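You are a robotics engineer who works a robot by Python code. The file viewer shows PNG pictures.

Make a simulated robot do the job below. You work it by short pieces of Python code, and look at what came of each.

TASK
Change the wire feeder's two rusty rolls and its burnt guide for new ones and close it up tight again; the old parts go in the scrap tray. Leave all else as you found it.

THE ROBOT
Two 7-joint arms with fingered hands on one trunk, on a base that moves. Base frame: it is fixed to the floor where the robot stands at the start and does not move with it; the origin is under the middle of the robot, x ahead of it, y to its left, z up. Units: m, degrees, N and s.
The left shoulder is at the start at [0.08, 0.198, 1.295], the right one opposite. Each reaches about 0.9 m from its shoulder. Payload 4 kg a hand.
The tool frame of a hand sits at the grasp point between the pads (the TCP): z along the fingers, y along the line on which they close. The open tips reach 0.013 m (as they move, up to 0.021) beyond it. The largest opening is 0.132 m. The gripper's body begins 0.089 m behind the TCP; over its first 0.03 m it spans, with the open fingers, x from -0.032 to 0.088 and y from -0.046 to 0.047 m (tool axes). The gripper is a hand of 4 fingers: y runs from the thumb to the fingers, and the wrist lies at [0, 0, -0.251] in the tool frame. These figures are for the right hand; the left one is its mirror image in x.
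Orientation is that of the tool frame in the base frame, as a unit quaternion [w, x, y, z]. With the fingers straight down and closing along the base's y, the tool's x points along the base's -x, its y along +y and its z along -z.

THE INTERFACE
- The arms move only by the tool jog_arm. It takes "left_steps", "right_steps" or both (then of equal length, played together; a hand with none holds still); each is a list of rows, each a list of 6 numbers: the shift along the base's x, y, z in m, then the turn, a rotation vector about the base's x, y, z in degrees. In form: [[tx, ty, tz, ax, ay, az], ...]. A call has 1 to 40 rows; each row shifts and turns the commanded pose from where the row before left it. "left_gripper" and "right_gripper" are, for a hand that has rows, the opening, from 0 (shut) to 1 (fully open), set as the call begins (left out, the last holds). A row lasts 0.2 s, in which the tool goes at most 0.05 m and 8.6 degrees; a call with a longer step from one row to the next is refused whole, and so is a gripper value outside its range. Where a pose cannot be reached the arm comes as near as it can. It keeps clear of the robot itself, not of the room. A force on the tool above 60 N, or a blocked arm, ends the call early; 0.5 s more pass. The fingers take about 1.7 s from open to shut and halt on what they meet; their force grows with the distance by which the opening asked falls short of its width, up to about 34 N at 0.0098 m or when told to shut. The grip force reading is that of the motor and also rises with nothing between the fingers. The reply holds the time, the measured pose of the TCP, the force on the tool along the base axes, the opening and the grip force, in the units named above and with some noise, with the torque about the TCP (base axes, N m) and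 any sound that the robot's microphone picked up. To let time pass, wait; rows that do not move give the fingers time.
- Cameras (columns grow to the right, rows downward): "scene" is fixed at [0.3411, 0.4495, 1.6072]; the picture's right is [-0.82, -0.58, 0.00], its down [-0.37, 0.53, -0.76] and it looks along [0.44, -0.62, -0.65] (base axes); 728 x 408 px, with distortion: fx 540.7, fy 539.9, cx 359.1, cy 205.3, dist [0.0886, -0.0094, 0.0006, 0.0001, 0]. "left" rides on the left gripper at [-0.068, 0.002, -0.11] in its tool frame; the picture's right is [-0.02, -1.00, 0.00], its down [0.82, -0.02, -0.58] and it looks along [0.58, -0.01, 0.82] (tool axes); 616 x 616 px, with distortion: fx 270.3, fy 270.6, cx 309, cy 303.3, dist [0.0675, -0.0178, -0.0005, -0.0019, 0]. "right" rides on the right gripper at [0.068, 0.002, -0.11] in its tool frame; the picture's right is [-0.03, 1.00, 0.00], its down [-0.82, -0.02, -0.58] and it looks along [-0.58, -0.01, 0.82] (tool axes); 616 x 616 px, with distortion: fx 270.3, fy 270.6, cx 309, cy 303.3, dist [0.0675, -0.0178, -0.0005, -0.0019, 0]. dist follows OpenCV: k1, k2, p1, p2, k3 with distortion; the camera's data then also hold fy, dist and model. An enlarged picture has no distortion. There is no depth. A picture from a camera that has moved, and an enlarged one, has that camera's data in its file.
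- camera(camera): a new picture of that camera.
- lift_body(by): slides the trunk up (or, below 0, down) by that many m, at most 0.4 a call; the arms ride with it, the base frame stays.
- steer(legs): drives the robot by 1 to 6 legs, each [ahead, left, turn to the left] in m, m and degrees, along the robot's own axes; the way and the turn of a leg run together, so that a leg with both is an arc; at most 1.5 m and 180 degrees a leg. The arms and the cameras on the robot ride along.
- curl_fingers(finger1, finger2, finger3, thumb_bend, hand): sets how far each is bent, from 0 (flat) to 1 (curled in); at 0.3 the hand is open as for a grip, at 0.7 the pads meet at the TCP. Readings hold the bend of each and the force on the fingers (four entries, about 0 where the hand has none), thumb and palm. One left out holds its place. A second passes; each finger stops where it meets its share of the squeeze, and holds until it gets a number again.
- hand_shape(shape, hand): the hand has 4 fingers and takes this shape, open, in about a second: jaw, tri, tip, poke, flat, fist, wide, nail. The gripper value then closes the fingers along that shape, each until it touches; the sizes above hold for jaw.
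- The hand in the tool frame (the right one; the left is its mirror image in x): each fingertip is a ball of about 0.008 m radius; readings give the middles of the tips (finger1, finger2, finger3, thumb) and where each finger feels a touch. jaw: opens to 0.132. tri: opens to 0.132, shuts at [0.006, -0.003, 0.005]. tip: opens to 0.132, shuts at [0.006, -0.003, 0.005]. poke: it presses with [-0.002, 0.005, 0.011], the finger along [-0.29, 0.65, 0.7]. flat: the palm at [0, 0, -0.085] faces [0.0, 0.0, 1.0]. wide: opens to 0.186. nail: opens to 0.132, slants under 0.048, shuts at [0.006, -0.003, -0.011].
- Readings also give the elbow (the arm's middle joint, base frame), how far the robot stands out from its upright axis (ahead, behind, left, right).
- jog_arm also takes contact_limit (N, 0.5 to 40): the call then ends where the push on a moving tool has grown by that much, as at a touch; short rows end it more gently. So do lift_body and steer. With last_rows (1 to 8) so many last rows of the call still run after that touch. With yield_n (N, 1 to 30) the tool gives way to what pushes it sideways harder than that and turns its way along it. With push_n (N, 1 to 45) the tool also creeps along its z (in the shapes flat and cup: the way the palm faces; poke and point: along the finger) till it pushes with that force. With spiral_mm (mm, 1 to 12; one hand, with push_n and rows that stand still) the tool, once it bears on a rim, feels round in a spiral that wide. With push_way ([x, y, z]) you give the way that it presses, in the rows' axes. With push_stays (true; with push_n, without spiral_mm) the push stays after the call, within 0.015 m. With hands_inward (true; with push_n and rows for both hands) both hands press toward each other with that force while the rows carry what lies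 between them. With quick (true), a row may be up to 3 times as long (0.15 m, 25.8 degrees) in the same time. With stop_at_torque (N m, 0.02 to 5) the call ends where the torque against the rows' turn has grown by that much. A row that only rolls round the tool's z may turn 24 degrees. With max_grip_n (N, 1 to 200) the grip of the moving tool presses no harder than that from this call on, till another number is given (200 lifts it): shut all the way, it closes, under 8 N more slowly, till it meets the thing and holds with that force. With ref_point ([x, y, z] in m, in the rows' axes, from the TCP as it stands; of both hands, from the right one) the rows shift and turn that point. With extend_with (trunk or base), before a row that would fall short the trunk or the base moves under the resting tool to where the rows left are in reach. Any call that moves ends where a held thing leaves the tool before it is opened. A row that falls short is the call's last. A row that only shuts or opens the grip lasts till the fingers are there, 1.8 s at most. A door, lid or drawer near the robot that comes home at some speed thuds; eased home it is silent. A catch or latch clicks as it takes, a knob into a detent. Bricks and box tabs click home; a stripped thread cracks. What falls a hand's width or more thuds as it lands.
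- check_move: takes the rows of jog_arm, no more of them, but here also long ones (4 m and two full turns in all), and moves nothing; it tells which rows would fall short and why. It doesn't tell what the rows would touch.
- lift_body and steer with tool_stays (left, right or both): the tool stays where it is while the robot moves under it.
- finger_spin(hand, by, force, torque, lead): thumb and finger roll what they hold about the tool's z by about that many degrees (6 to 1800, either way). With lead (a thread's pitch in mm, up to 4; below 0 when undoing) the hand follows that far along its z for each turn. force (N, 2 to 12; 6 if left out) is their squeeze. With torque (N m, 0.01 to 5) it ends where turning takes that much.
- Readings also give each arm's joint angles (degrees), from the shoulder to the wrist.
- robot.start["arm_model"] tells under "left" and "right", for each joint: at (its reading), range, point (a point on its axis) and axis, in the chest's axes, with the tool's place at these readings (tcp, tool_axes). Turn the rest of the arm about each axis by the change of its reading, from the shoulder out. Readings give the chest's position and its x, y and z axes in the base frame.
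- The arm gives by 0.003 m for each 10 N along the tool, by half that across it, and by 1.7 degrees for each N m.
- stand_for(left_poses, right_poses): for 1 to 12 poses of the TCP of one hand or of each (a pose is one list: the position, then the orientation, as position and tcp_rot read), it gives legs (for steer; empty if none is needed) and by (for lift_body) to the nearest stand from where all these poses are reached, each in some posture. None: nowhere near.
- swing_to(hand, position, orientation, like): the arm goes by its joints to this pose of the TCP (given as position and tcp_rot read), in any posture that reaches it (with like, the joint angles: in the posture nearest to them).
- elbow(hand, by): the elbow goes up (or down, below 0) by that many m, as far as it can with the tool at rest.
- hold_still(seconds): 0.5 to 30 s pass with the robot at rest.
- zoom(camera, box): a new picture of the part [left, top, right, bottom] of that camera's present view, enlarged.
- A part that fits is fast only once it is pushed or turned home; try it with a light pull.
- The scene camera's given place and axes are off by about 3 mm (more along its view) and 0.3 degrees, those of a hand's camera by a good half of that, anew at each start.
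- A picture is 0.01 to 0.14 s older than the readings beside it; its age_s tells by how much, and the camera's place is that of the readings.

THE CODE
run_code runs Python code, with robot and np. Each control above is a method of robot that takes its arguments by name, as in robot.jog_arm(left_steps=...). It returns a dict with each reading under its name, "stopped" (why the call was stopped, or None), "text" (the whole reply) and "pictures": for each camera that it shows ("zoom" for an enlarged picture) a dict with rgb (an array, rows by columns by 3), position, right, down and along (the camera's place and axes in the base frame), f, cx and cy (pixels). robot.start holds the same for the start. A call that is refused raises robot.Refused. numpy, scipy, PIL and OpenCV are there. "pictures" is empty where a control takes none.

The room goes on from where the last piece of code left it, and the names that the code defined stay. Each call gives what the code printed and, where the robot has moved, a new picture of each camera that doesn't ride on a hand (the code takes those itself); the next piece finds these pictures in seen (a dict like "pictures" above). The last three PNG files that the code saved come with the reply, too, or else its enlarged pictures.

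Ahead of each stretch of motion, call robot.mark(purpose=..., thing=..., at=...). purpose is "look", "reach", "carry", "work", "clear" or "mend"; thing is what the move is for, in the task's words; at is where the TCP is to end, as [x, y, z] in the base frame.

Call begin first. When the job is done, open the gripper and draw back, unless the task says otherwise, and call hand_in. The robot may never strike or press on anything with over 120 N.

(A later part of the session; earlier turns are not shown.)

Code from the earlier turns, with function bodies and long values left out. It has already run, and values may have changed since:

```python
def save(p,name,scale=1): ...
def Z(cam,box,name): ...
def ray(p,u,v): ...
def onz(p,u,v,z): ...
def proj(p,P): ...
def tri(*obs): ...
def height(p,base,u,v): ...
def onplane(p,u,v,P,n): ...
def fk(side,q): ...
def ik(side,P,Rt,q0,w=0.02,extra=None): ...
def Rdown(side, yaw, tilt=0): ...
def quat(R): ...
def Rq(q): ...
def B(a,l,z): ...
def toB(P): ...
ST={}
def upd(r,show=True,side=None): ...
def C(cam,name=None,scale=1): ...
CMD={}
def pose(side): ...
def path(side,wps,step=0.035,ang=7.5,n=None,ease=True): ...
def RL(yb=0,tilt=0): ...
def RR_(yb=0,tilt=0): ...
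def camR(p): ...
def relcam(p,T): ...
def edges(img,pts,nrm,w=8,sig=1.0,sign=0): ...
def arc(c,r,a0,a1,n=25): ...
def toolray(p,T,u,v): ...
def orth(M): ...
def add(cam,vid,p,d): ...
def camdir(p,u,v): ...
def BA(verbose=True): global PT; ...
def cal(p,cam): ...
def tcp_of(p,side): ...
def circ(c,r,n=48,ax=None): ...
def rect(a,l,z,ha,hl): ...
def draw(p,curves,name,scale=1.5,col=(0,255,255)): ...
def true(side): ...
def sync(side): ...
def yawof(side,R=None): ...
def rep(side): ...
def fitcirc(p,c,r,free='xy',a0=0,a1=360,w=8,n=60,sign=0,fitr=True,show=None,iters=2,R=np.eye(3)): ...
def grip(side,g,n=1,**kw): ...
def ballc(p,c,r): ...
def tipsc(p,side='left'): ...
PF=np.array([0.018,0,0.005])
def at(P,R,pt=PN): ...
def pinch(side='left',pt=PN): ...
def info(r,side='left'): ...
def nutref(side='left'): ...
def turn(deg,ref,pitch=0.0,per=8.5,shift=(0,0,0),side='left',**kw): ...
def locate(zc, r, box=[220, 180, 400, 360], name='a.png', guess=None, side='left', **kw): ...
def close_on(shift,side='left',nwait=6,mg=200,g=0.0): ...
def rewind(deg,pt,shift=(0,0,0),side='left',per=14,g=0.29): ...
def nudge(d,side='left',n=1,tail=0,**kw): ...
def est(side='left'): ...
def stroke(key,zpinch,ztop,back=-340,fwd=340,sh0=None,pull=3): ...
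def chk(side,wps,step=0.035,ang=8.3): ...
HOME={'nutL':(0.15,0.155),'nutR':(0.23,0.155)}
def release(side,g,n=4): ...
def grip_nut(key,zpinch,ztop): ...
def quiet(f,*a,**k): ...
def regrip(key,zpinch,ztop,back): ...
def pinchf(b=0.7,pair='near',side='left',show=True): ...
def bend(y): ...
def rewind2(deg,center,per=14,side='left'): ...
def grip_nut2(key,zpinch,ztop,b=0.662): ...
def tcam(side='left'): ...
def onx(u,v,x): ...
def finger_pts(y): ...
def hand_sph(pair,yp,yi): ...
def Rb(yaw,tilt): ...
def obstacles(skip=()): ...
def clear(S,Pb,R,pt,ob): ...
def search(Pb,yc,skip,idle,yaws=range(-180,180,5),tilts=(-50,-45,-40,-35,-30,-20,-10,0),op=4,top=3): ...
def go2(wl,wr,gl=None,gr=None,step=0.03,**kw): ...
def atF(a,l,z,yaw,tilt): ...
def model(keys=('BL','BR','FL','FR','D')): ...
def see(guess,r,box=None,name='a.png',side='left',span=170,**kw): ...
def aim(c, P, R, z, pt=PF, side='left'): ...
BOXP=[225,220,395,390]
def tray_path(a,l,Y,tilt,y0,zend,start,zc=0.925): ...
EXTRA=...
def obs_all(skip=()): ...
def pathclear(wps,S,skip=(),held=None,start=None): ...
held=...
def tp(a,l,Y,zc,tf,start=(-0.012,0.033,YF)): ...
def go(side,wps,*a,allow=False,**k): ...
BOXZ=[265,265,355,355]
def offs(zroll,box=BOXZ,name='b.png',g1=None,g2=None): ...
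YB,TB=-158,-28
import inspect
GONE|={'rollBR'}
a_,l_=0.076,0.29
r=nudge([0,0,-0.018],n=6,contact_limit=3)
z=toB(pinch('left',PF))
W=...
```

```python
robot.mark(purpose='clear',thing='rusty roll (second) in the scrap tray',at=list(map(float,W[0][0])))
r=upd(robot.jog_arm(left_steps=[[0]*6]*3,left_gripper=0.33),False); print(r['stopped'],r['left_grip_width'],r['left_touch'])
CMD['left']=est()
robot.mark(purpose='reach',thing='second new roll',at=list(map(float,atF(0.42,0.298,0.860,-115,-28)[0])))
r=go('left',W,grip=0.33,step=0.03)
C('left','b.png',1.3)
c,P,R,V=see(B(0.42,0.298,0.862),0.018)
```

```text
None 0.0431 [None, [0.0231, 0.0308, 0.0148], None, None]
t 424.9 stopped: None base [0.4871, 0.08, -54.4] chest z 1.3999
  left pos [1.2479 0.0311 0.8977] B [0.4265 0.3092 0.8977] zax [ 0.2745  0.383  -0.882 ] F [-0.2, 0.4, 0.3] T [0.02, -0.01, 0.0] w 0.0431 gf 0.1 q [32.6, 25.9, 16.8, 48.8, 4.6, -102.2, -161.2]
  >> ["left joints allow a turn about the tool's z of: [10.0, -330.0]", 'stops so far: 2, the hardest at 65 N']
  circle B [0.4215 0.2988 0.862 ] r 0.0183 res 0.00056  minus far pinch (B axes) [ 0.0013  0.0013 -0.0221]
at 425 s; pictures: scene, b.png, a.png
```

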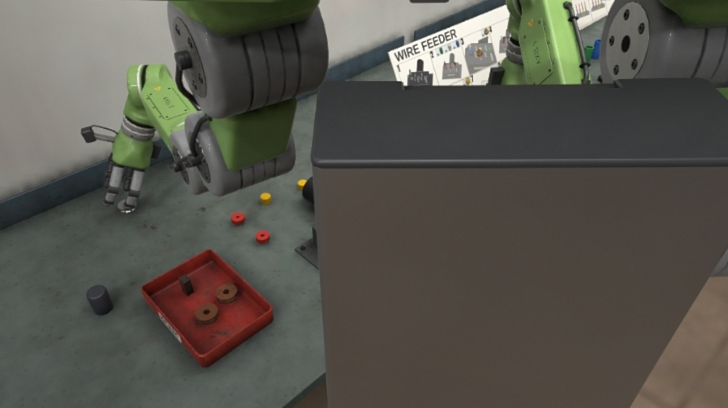

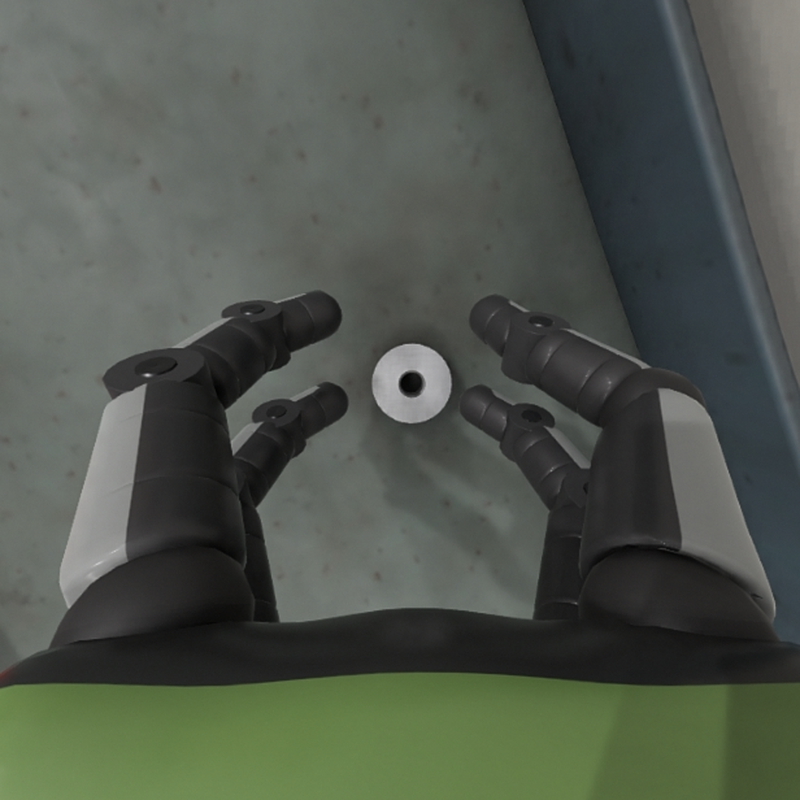

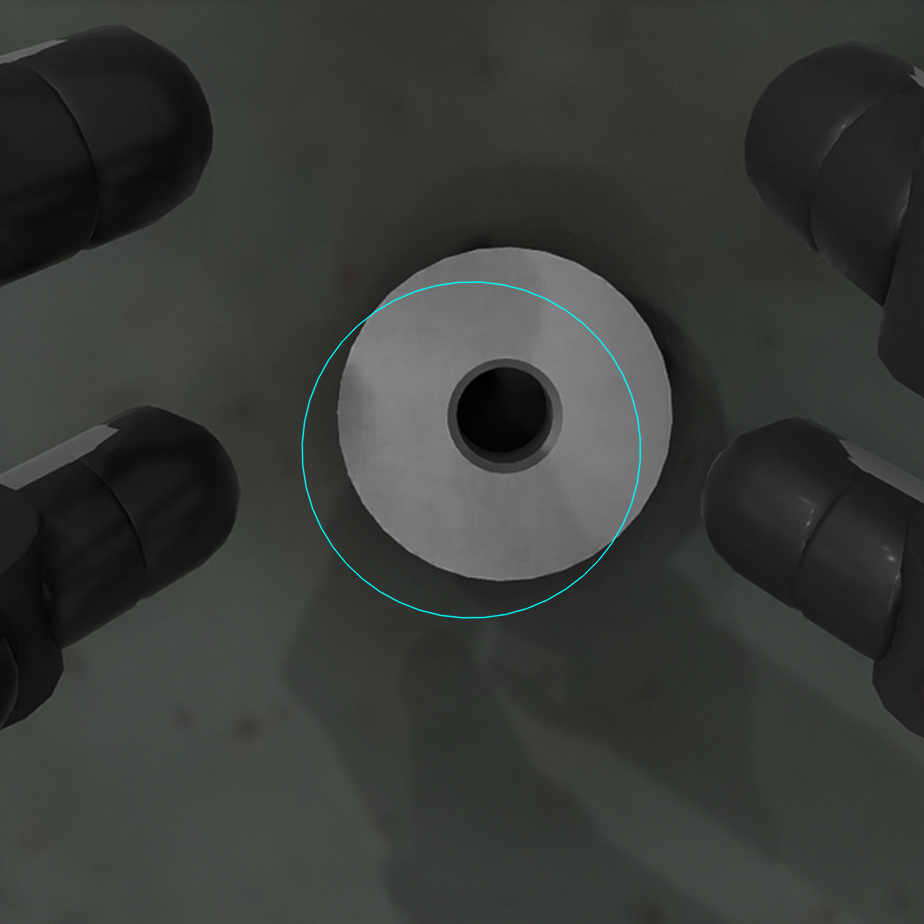

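```python
Vc=cal(V,'left'); g=onz(Vc,505,414,0.862)
c,P,R,V=see(g,0.018)
print(ST['left_fingertips'])
```

```text
circle B [0.44   0.2679 0.862 ] r 0.0189 res 0.00068  minus far pinch (B axes) [ 0.0197 -0.0295 -0.0221]
[[-0.0178, 0.0303, 0.0053], [0.0181, 0.0303, 0.0053], [0.018, -0.0299, 0.0053], [-0.0171, -0.0288, 0.0057]]
at 425 s; pictures: a.png
```

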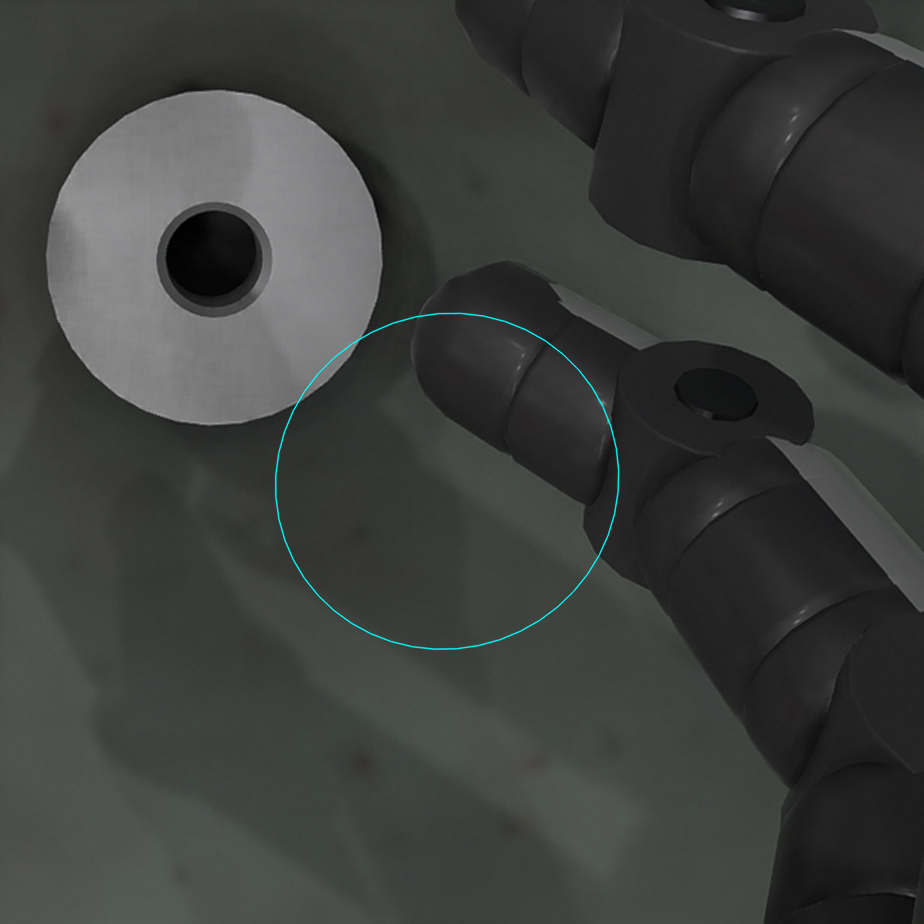

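```python
print(V['rgb'].shape)
s=V['rgb'].shape[1]/924
Vc=cal(V,'left'); g=onz(Vc,214*s,258*s,0.862)
c,P,R,V=see(g,0.018)
```

```text
(616, 616, 3)
  circle B [0.4264 0.3009 0.862 ] r 0.0181 res 0.00000  minus far pinch (B axes) [ 0.0062  0.0034 -0.0221]
at 425 s; pictures: a.png
```

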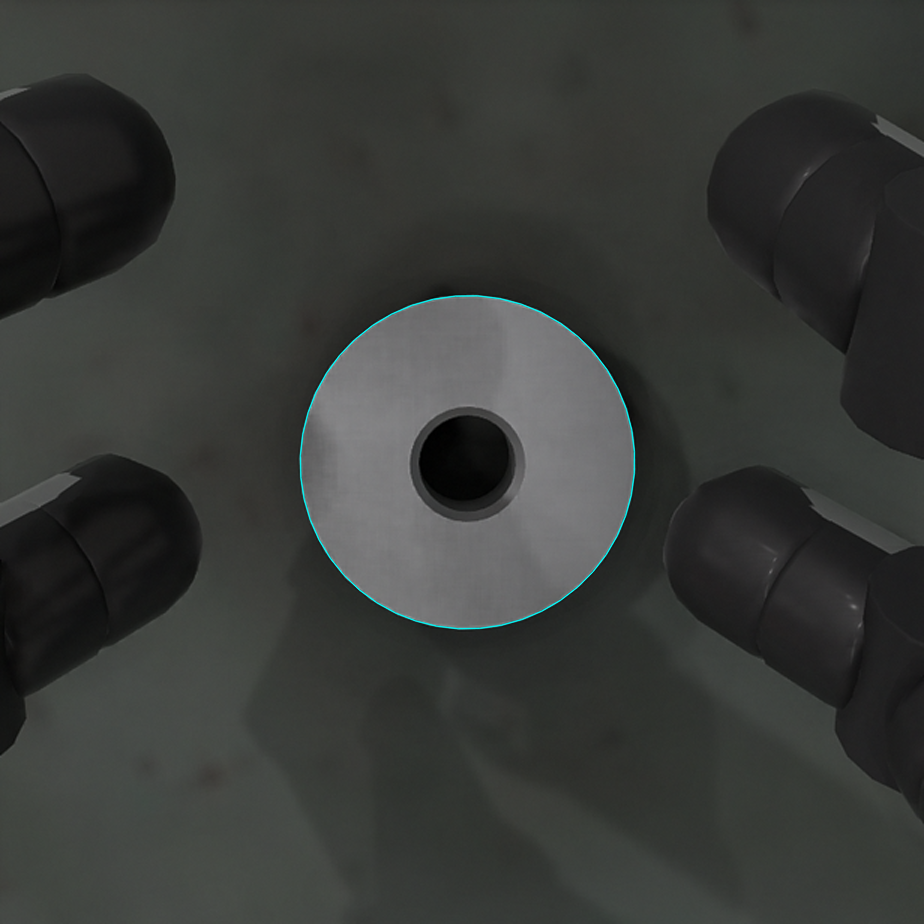

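```python
d=aim(c,P,R,0.870); print(d)
CMD['left']=est()
r=nudge(d,n=3,tail=1)
c,P,R,V=see(c,0.018)
```

```text
[ 0.0067  0.0022 -0.0145]
t 425.8 stopped: None base [0.4872, 0.08, -54.4] chest z 1.3999
  left pos [1.2562 0.0335 0.8831] B [0.4343 0.3131 0.8831] zax [ 0.2703  0.3832 -0.8832] F [-0.4, -0.1, 0.2] T [-0.01, -0.01, 0.02] w 0.0431 gf 0.0 q [33.2, 29.7, 13.4, 44.6, 2.3, -97.5, -162.1]
  >> ["left joints allow a turn about the tool's z of: [10.0, -330.0]", 'stops so far: 2, the hardest at 65 N']
  circle B [0.4263 0.3018 0.862 ] r 0.0180 res 0.00003  minus far pinch (B axes) [-0.0017  0.0001 -0.0072]
at 426 s; pictures: scene, a.png
```

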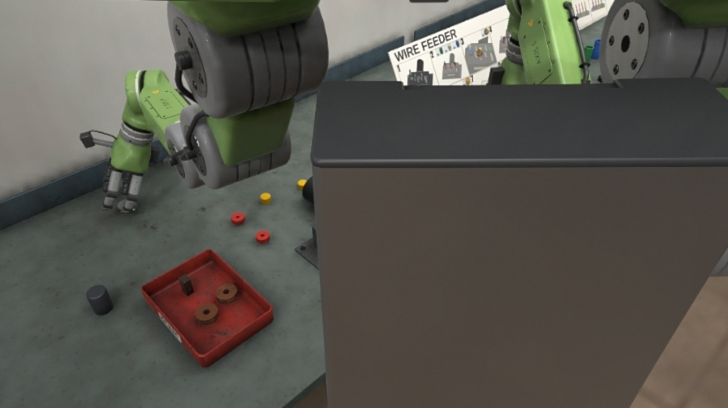

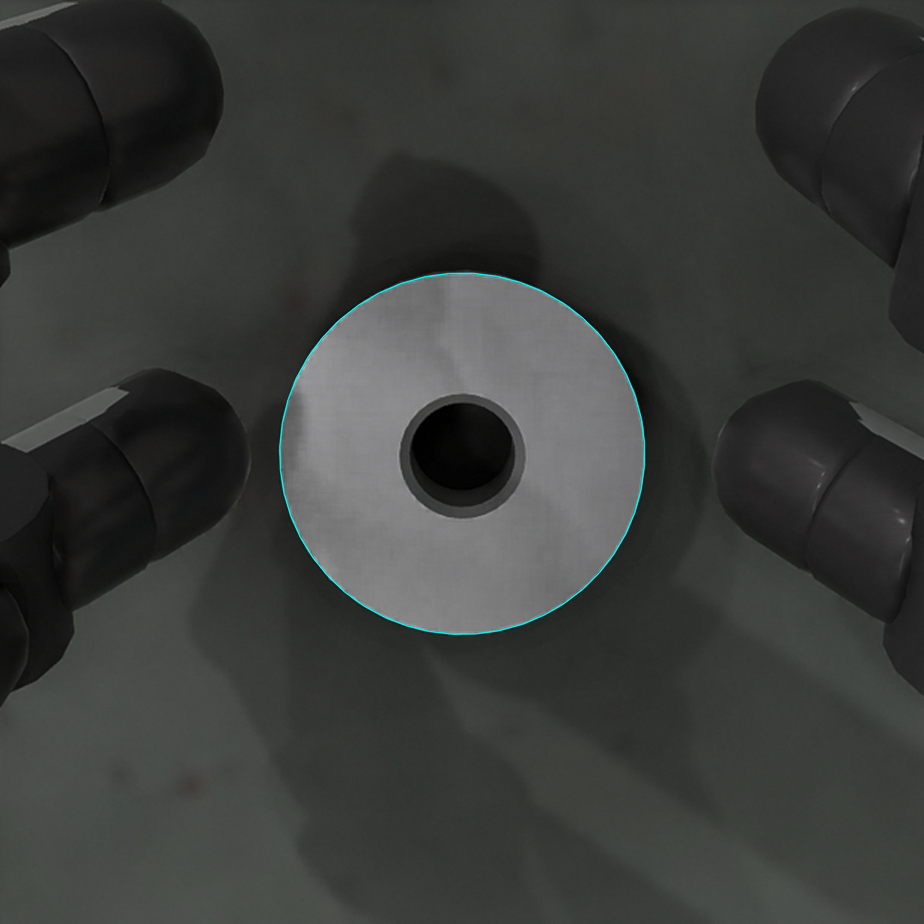

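```python
d=(c-(P+R@PF))*0.7; d[2]=-0.012
r=nudge(d,n=5,contact_limit=2.5)
print(toB(pinch('left',PF)))
c,P,R,V=see(c,0.018)
```

```text
t 427.6 stopped: stopped in row 5 (left hand): the force on the tool changed by as much as was asked; the commanded pose now lies on the row's line, as far along as the tool got base [0.4872, 0.08, -54.4] chest z 1.3999
  left pos [1.2552 0.0345 0.8739] B [0.4331 0.3139 0.8739] zax [ 0.2745  0.383  -0.882 ] F [1.3, 0.1, 0.5] T [-0.05, 0.0, 0.01] w 0.043 gf 0.0 q [33.2, 30.2, 12.3, 43.6, 1.3, -95.3, -162.2]
  >> ["left joints allow a turn about the tool's z of: [10.0, -330.0]", 'stops so far: 2, the hardest at 65 N', "stopped in row 5 (left hand): the force on the tool changed by as much as was asked; the commanded pose now lies on the row's line, as far along as the tool got"]
[0.4282 0.3005 0.8602]
  circle B [0.4272 0.3005 0.862 ] r 0.0180 res 0.00003  minus far pinch (B axes) [-0.001  -0.      0.0018]
at 428 s; pictures: scene, a.png
```

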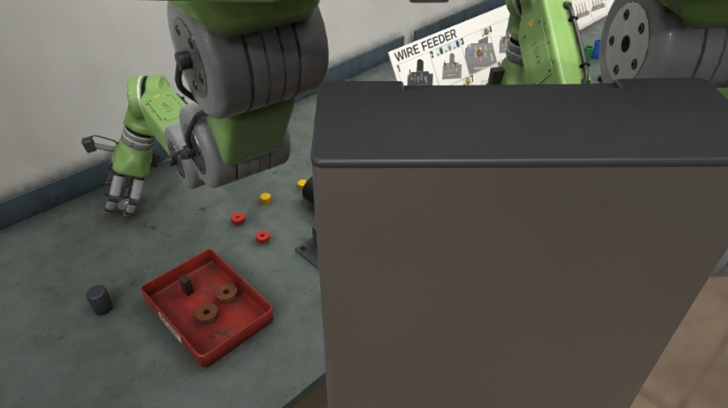

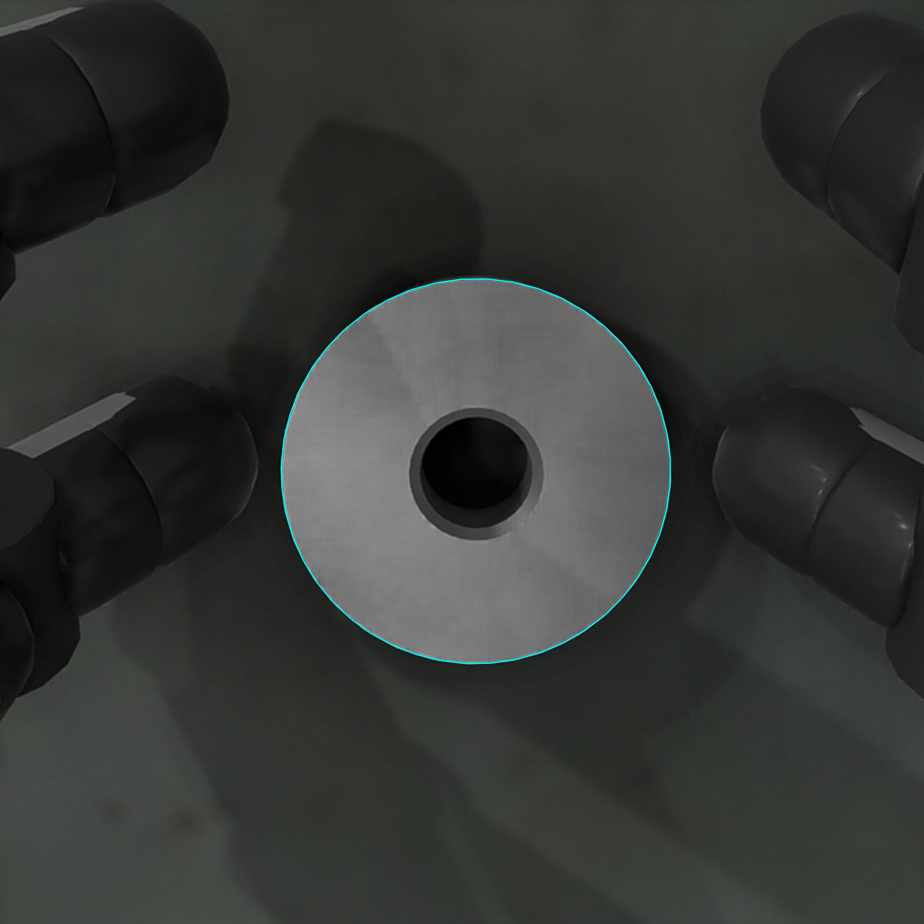

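```python
r=close_on([0,0,0.0003],nwait=7,mg=12)
print(ST['left_touch'],ST['left_finger forces'])
robot.mark(purpose='carry',thing='second new roll to the back-right spindle',at=list(map(float,atF(0.0205,-0.0325,0.930,YB,-28)[0])))
if ST['left_touch'][1] and ST['left_touch'][2]:
    r=nudge([0,0,0.02],n=3)
    c,P,R,V=see(c+np.array([0,0,0.02]),0.018)
    print(ST['left_touch'],ST['left_finger forces'])
```

```text
t 434.2 stopped: None base [0.4872, 0.08, -54.4] chest z 1.3999
  left pos [1.255  0.0346 0.8735] B [0.4329 0.3139 0.8735] zax [ 0.2745  0.383  -0.882 ] F [0.2, 0.2, -0.4] T [-0.04, -0.01, -0.04] w 0.007 gf 11.7 q [33.2, 30.2, 12.3, 43.6, 1.2, -95.3, -162.2]
  w 0.007 gf 11.7 ff [0.0, 10.0, 10.6, 0.0, 0.1, 0.1] bend [0.7, 0.6, 0.61, 0.7] meanF [-0.09, -0.12, -0.12] F [0.2, 0.2, -0.4] T [-0.04, -0.01, -0.04]
  tips [[-0.0183, 0.0078, 0.005], [0.0175, 0.0228, 0.0052], [0.0172, -0.0237, 0.0049], [-0.0185, -0.0026, 0.0051]] touch [None, [0.0186, 0.0193, 0.0041], [0.0179, -0.0183, 0.0058], None]
[None, [0.0186, 0.0193, 0.0041], [0.0179, -0.0183, 0.0058], None] [0.0, 10.0, 10.6, 0.0, 0.1, 0.1]
t 435.2 stopped: None base [0.4872, 0.08, -54.4] chest z 1.3999
  left pos [1.2543 0.0341 0.8934] B [0.4323 0.3133 0.8934] zax [ 0.2754  0.3813 -0.8825] F [0.2, 0.5, -0.5] T [0.03, -0.02, 0.02] w 0.0068 gf 12.1 q [33.2, 28.0, 15.4, 46.4, 3.5, -99.8, -162.1]
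  >> ["left joints allow a turn about the tool's z of: [10.0, -330.0]", 'stops so far: 2, the hardest at 65 N']
  circle B [0.4264 0.3011 0.882 ] r 0.0182 res 0.00004  minus far pinch (B axes) [-0.0009 -0.0006  0.0011]
[None, [0.0183, 0.0185, 0.004], [0.0182, -0.018, 0.0043], None] [0.0, 9.8, 10.0, 0.1, 0.0, 0.0]
at 436 s; pictures: scene, a.png
```

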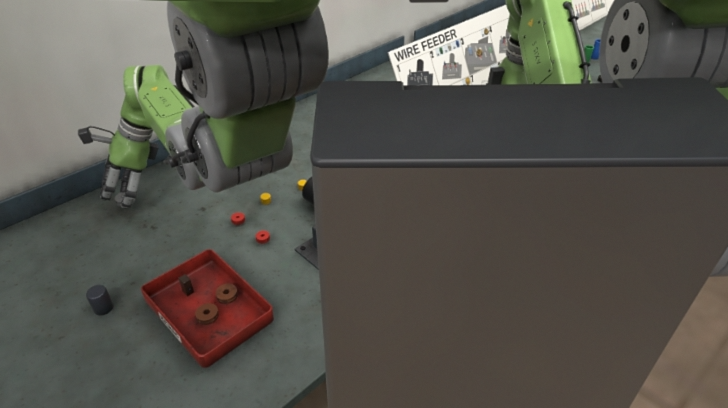

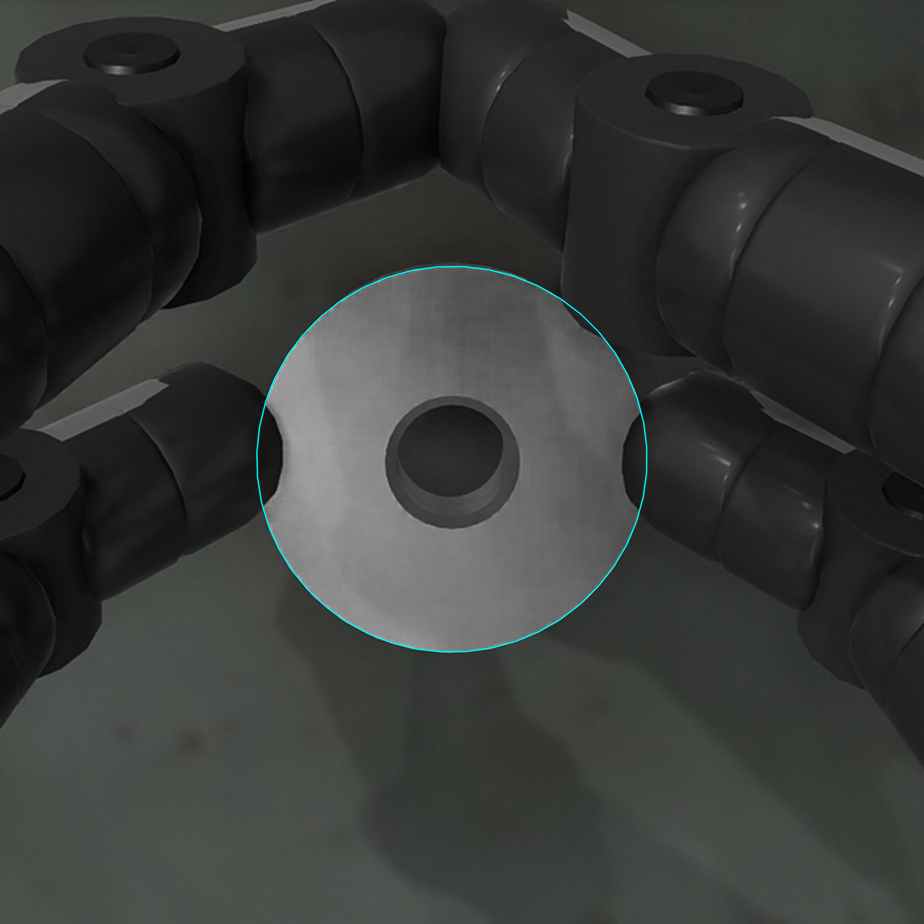

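```python
EXTRA.pop('roll1',None)
W=[atF(0.36,0.24,0.93,-122,-28),atF(0.12,0.02,0.99,-148,-28),atF(0.03,-0.03,0.985,YB,-28),atF(0.0205,-0.0328,0.957,YB,-28)]
print(pathclear(W,hand_sph('far',0.024,0.008),held=held))
print(chk('left',W,0.03))
CMD['left']=est()
r=go('left',W,step=0.03)
print(toB(pinch('left',PF)))
C('left','a.png',1.3)
V=Z('left',BOXZ,'b.png')
```

```text
[(23.2, 'table'), (59.8, 'motor'), (31.3, 'spBR'), (3.4, 'spBR')]
every row is in reach
t 443.1 stopped: None base [0.4872, 0.08, -54.4] chest z 1.4119
  left pos [ 0.8001 -0.2306  0.9727] B [ 0.0346 -0.0305  0.9727] zax [ 0.4626  0.0928 -0.8817] F [-0.5, 0.0, -1.0] T [0.02, -0.01, -0.02] w 0.0068 gf 12.2 q [-37.1, -18.4, 55.9, 69.4, 27.3, -143.7, -120.0]
  >> ["left joints allow a turn about the tool's z of: [60.0, -300.0]", 'stops so far: 2, the hardest at 65 N']
[ 0.0224 -0.0347  0.9576]
at 444 s; pictures: scene, a.png, b.png
```

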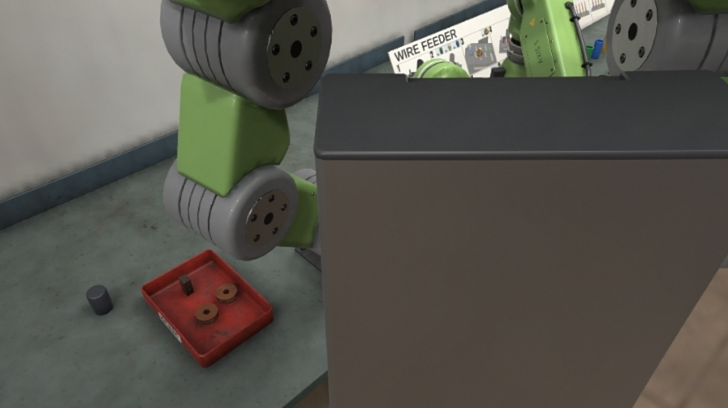

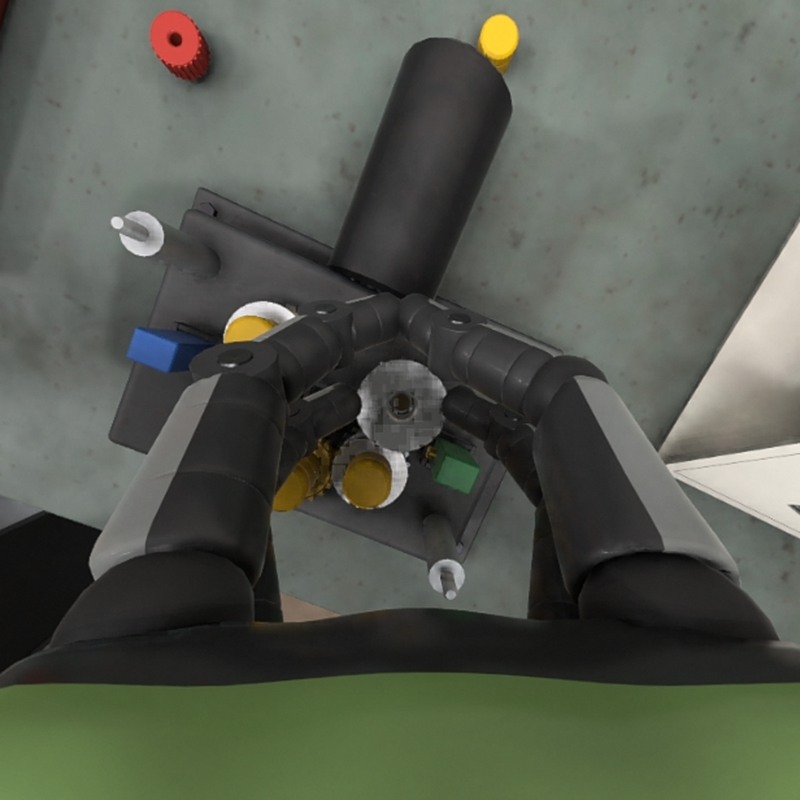

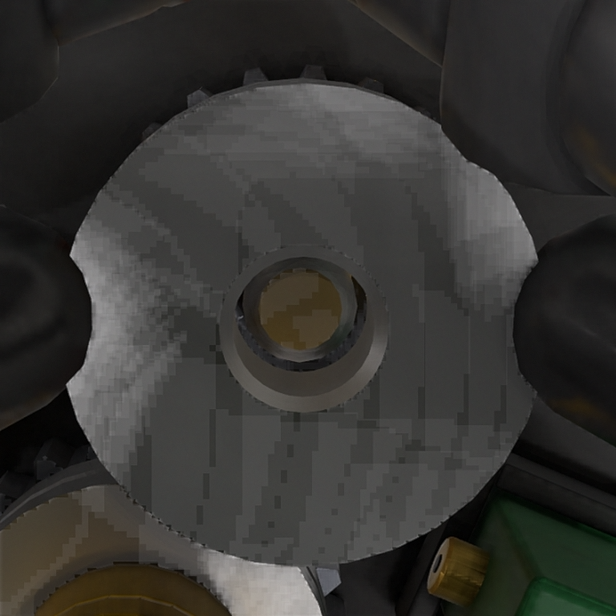

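```python
d=offs(0.9587,g1=(301,308),g2=(304,328))
print(d)
```

```text
spindle [ 0.0202 -0.035   0.941 ] 0.0034513827118768307  roll hole [ 0.0213 -0.0346  0.9587] 0.0063234229732397436  diff B [-0.0011 -0.0004 -0.0177]
[-0.0012 -0.0002 -0.    ]
at 446 s; pictures: b.png
```

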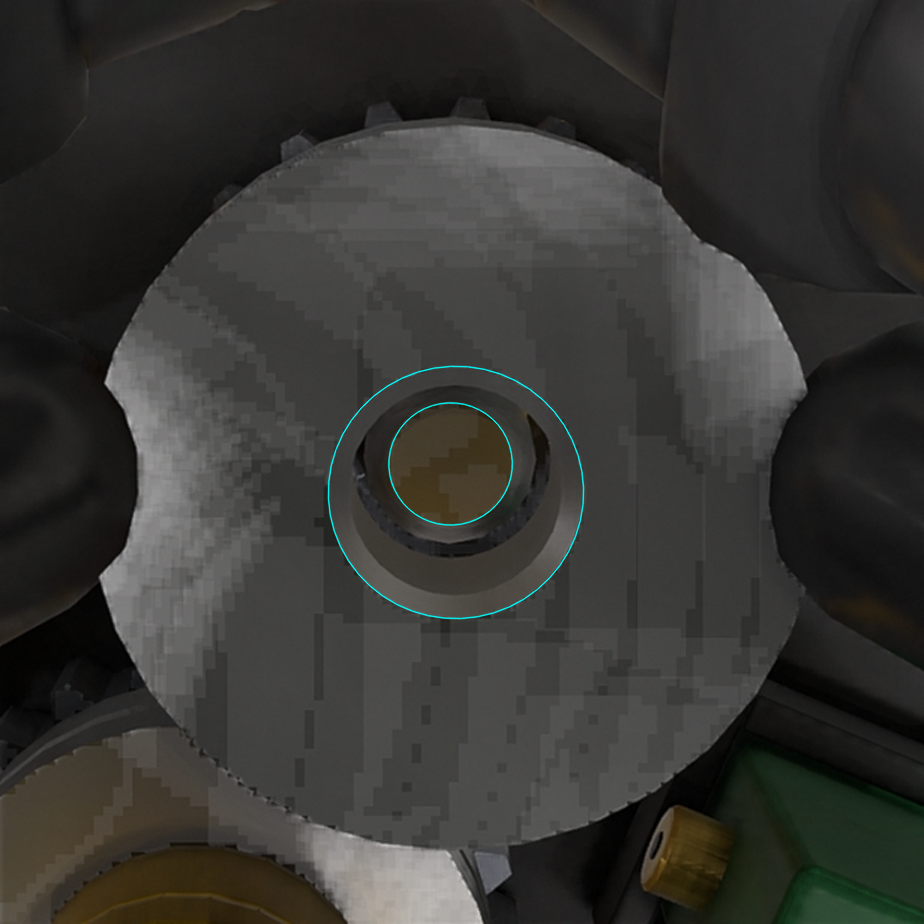

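```python
r=nudge(d*0.75+np.array([0,0,-0.004]),n=1,tail=1)
z=toB(pinch('left',PF))[2]
d2=offs(z+0.0011,g1=(301,312),g2=(304,328),name='a.png')
if np.linalg.norm(d2)<0.0012:
    r=nudge(d2*0.5+np.array([0,0,0.927-z]),n=10,contact_limit=4)
    print(toB(pinch('left',PF)),ST['left_touch'])
    V=Z('left',BOXP,'b.png')
```

```text
t 448.8 stopped: None base [0.4872, 0.08, -54.4] chest z 1.4119
  left pos [ 0.7996 -0.2296  0.9664] B [ 0.0339 -0.0297  0.9664] zax [ 0.4628  0.0924 -0.8816] F [0.0, -0.1, -1.3] T [-0.02, -0.03, 0.02] w 0.0068 gf 12.2 q [-37.3, -18.3, 55.1, 69.4, 26.7, -142.8, -120.4]
  >> ["left joints allow a turn about the tool's z of: [60.0, -300.0]", 'stops so far: 2, the hardest at 65 N']
  spindle [ 0.02   -0.0366  0.941 ] 0.003845288309452811  roll hole [ 0.0206 -0.036   0.954 ] 0.006327286967941456  diff B [-0.0007 -0.0006 -0.013 ]
t 453.4 stopped: stopped in row 10 (left hand): the force on the tool changed by as much as was asked; the commanded pose now lies on the row's line, as far along as the tool got base [0.4871, 0.08, -54.4] chest z 1.4118
  left pos [ 0.7969 -0.229   0.9438] B [ 0.0312 -0.0296  0.9438] zax [ 0.4629  0.0909 -0.8818] F [1.0, -1.0, 0.7] T [-0.03, 0.03, 0.02] w 0.0068 gf 12.7 q [-37.4, -17.2, 51.4, 68.9, 23.3, -137.5, -122.4]
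  >> ["left joints allow a turn about the tool's z of: [50.0, -300.0]", 'stops so far: 2, the hardest at 65 N', "stopped in row 10 (left hand): the force on the tool changed by as much as was asked; the commanded pose now lies on the row's line, as far along as the tool got"]
[ 0.0201 -0.0341  0.9295] [None, [0.0189, 0.0184, 0.0035], [0.0175, -0.0182, 0.0047], None]
at 454 s; pictures: scene, a.png, b.png
```

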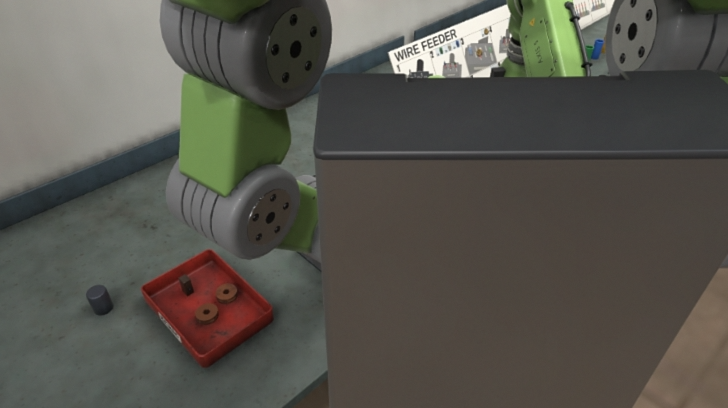

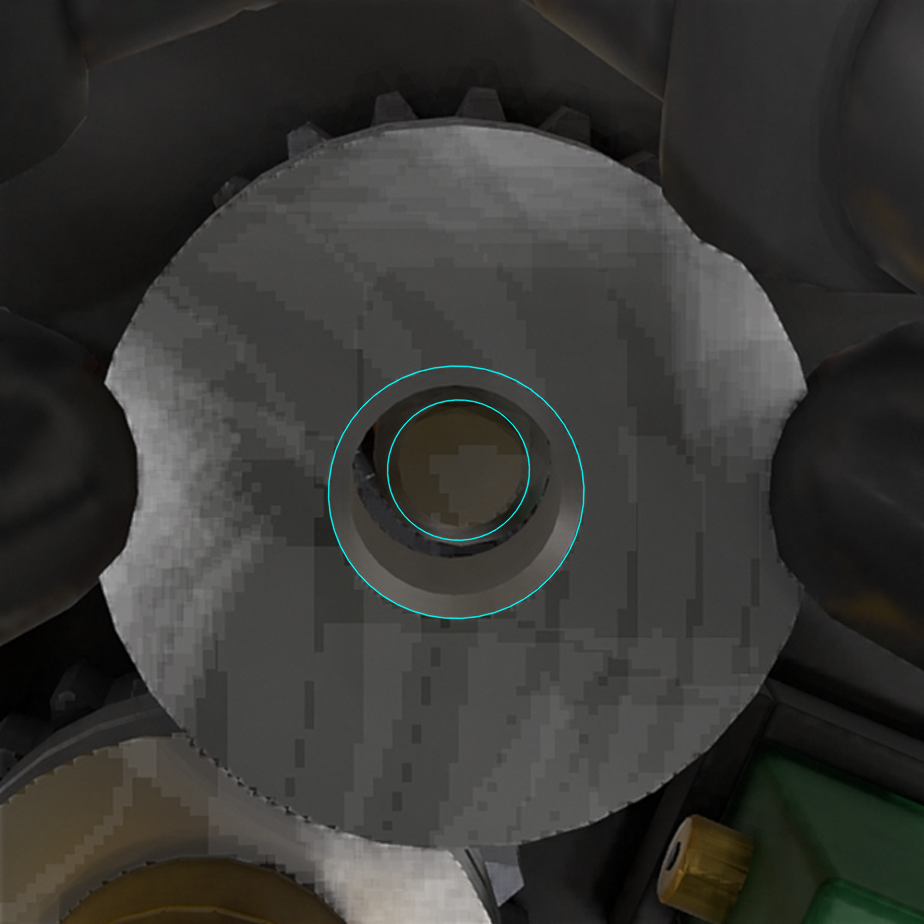

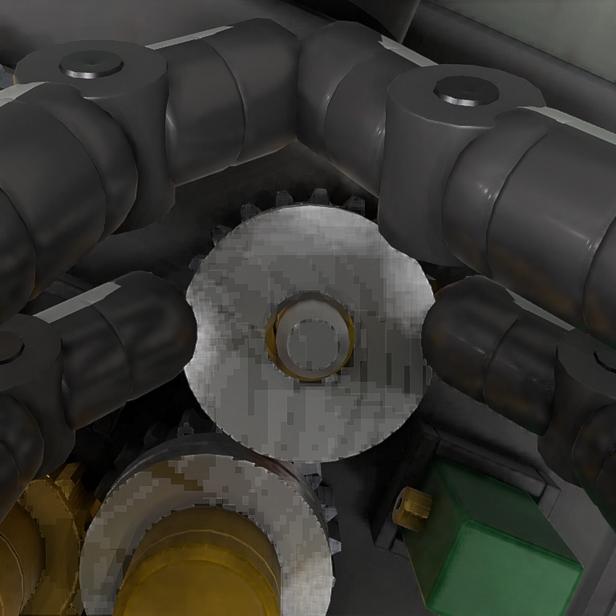

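```python
GONE-={'rollBR'}
print(HOME)
CMD['left']=est()
p0=toB(CMD['left'][0]+CMD['left'][1]@PF)
hc=toB(HOME['capFL'])
W=[atF(p0[0],p0[1],0.965,YB,-28),atF(0.05,-0.02,0.985,YB+3,-29),atF(0.2,0.065,0.95,-140,-34),atF(hc[0],hc[1],0.885,-135,-35)]
print(pathclear(W,hand_sph('far',0.028,0.028),skip=('rollBR',)))
print(chk('left',W,0.03))
```

```text
{'nutL': (np.float64(0.14941168448624403), np.float64(0.1555213939239495)), 'nutR': (np.float64(0.22853559463726117), np.float64(0.16083284232662212)), 'capBR': (np.float64(0.22619849036696654), np.float64(-0.009652104260571406)), 'capFL': (np.float64(0.24522933011284612), np.float64(0.07804060566637902))}
Traceback (most recent call last):
  File "code115", line 5, in <module>
    hc=toB(HOME['capFL'])
  File "code10", line 12, in toB
    def toB(P): d=np.array(P)-C0; return np.array([d@Ab,d@Lb,d[2]])
                  ~~~~~~~~~~~^~~
ValueError: operands could not be broadcast together with shapes (2,) (3,)
at 456 s; pictures: none, as the robot has not moved
```

```python
hc=HOME['capFL']
W=[atF(p0[0],p0[1],0.965,YB,-28),atF(0.05,-0.02,0.985,YB+3,-29),atF(0.2,0.065,0.95,-140,-34),atF(hc[0],hc[1],0.885,-135,-35)]
pc=pathclear(W,hand_sph('far',0.028,0.028),skip=('rollBR',)); print(pc)
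print(chk('left',W,0.03))
if min(x[0] for x in pc)>0.5:
    robot.mark(purpose='clear',thing='second new roll on its spindle',at=list(map(float,W[0][0])))
    r=upd(robot.jog_arm(left_steps=[[0]*6]*3,left_gripper=0.31),False); print(r['stopped'],r['left_grip_width'],r['left_touch'])
    r=go('left',W[:1],grip=0.31,step=0.02)
    V=Z('left',[200,180,420,400],'b.png')
    robot.mark(purpose='reach',thing='yellow cap of the front-left spindle',at=list(map(float,atF(hc[0],hc[1],0.860,-135,-35)[0])))
    r=go('left',W[1:],grip=0.24,step=0.03)
    c,P,R,V=see(B(hc[0],hc[1],0.865),0.0107)
```

```text
[(-12.6, 'spBR'), (14.7, 'spBR'), (41.3, 'motor'), (11.0, 'capFLt')]
every row is in reach
at 458 s; pictures: scene
```

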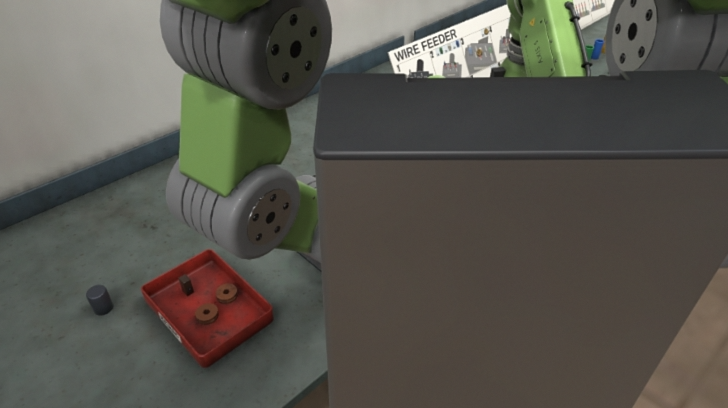

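```python
S=hand_sph('far',0.028,0.028); print(S.shape); print(S[:12]); 
import dis
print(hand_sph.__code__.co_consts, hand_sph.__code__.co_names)
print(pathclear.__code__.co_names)
```

```text
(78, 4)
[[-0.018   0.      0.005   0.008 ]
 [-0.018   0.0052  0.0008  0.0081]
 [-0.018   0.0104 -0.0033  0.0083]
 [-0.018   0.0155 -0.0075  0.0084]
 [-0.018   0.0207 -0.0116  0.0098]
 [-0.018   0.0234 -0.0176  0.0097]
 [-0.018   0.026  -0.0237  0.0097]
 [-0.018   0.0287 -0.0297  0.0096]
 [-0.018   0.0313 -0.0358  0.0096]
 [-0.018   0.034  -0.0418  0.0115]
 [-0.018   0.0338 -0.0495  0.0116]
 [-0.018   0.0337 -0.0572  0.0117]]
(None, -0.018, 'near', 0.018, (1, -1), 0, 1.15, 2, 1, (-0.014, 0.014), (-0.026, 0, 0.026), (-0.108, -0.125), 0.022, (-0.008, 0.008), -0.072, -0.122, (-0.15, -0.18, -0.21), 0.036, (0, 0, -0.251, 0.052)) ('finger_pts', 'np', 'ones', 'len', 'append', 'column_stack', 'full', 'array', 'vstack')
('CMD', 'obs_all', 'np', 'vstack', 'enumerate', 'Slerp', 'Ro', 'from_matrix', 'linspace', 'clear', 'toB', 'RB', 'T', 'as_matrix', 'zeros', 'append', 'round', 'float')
at 458 s; pictures: none, as the robot has not moved
```

```python
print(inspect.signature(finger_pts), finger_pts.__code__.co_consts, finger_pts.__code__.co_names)
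for v in [0.028,0.3,0.6,28]:
    S=hand_sph('far',v,v); print(v,S[0],S[4],S[9])
```

```text
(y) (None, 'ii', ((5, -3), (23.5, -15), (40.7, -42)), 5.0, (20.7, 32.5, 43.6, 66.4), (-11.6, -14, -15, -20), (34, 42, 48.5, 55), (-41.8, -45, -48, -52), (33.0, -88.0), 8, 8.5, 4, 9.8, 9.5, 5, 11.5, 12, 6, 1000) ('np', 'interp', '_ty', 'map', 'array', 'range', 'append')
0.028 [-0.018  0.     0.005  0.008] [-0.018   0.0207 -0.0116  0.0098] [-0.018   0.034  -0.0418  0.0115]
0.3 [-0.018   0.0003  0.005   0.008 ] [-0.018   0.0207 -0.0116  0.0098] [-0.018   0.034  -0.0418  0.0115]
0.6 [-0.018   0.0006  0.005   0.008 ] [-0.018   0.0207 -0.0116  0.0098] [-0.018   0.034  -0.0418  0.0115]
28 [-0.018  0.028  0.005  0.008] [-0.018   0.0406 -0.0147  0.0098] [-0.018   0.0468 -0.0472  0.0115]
at 458 s; pictures: none, as the robot has not moved
```

```python
pc=pathclear(W,hand_sph('far',28,28),skip=('rollBR',)); print(pc)
if min(x[0] for x in pc)>0.5:
    robot.mark(purpose='clear',thing='second new roll on its spindle',at=list(map(float,W[0][0])))
    r=upd(robot.jog_arm(left_steps=[[0]*6]*3,left_gripper=0.31),False); print(r['stopped'],r['left_grip_width'],r['left_touch'])
    r=go('left',W[:1],grip=0.31,step=0.02)
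    V=Z('left',[200,180,420,400],'b.png')
    robot.mark(purpose='reach',thing='yellow cap of the front-left spindle',at=list(map(float,atF(hc[0],hc[1],0.860,-135,-35)[0])))
    r=go('left',W[1:],grip=0.24,step=0.03)
    c,P,R,V=see(B(hc[0],hc[1],0.865),0.0107)
```

```text
[(7.8, 'gearBR'), (24.2, 'spBR'), (36.5, 'capBL'), (17.5, 'capFLt')]
Traceback (most recent call last):
  File "code119", line 4, in <module>
    r=upd(robot.jog_arm(left_steps=[[0]*6]*3,left_gripper=0.31),False); print(r['stopped'],r['left_grip_width'],r['left_touch'])
                                                                                                                ~^^^^^^^^^^^^^^
KeyError: 'left_touch'
at 460 s; pictures: scene
```

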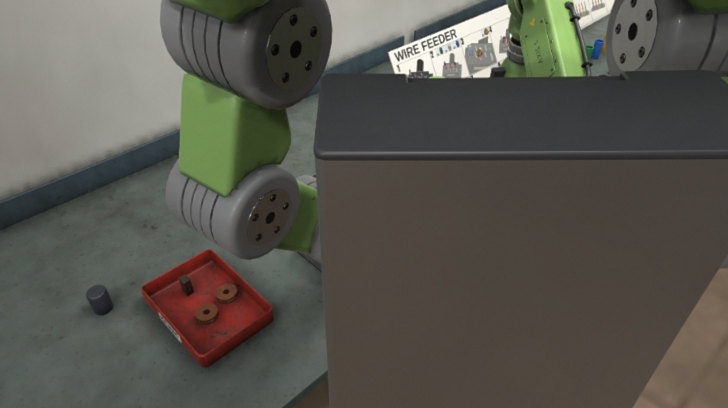

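```python
print(ST['stopped'],ST['left_grip_width'],ST['left_fingertips'])
r=go('left',W[:1],grip=0.31,step=0.02)
V=Z('left',[200,180,420,400],'b.png')
robot.mark(purpose='reach',thing='yellow cap of the front-left spindle',at=list(map(float,atF(hc[0],hc[1],0.860,-135,-35)[0])))
r=go('left',W[1:],grip=0.24,step=0.03)
c,P,R,V=see(B(hc[0],hc[1],0.865),0.0107)
```

```text
None 0.042 [[-0.018, 0.0275, 0.0044], [0.0187, 0.0295, 0.0052], [0.0174, -0.0281, 0.0058], [-0.018, -0.0277, 0.005]]
t 460.4 stopped: None base [0.4872, 0.08, -54.4] chest z 1.4073
  left pos [ 0.7984 -0.2285  0.9784] B [ 0.0326 -0.0288  0.9784] zax [ 0.4552  0.095  -0.8853] F [0.1, 0.3, 0.1] T [0.0, -0.02, -0.03] w 0.042 gf 0.1 q [-37.3, -18.2, 56.6, 70.2, 30.4, -147.6, -117.8]
  >> ["left joints allow a turn about the tool's z of: [60.0, -300.0]", 'stops so far: 2, the hardest at 65 N']
t 463.1 stopped: None base [0.4872, 0.08, -54.4] chest z 1.4021
  left pos [ 1.0379 -0.154   0.9014] B [0.2542 0.0886 0.9014] zax [ 0.4666  0.3255 -0.8224] F [-0.4, 0.3, 0.3] T [0.02, 0.01, -0.02] w 0.0315 gf 0.1 q [-3.8, -1.3, 35.6, 61.0, 5.1, -118.3, -140.9]
  >> ["left joints allow a turn about the tool's z of: [30.0, -310.0]", 'stops so far: 2, the hardest at 65 N']
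  circle B [0.2453 0.0788 0.865 ] r 0.0107 res 0.00004  minus far pinch (B axes) [-0.001  -0.0007 -0.0219]
at 463 s; pictures: scene, b.png, a.png
```

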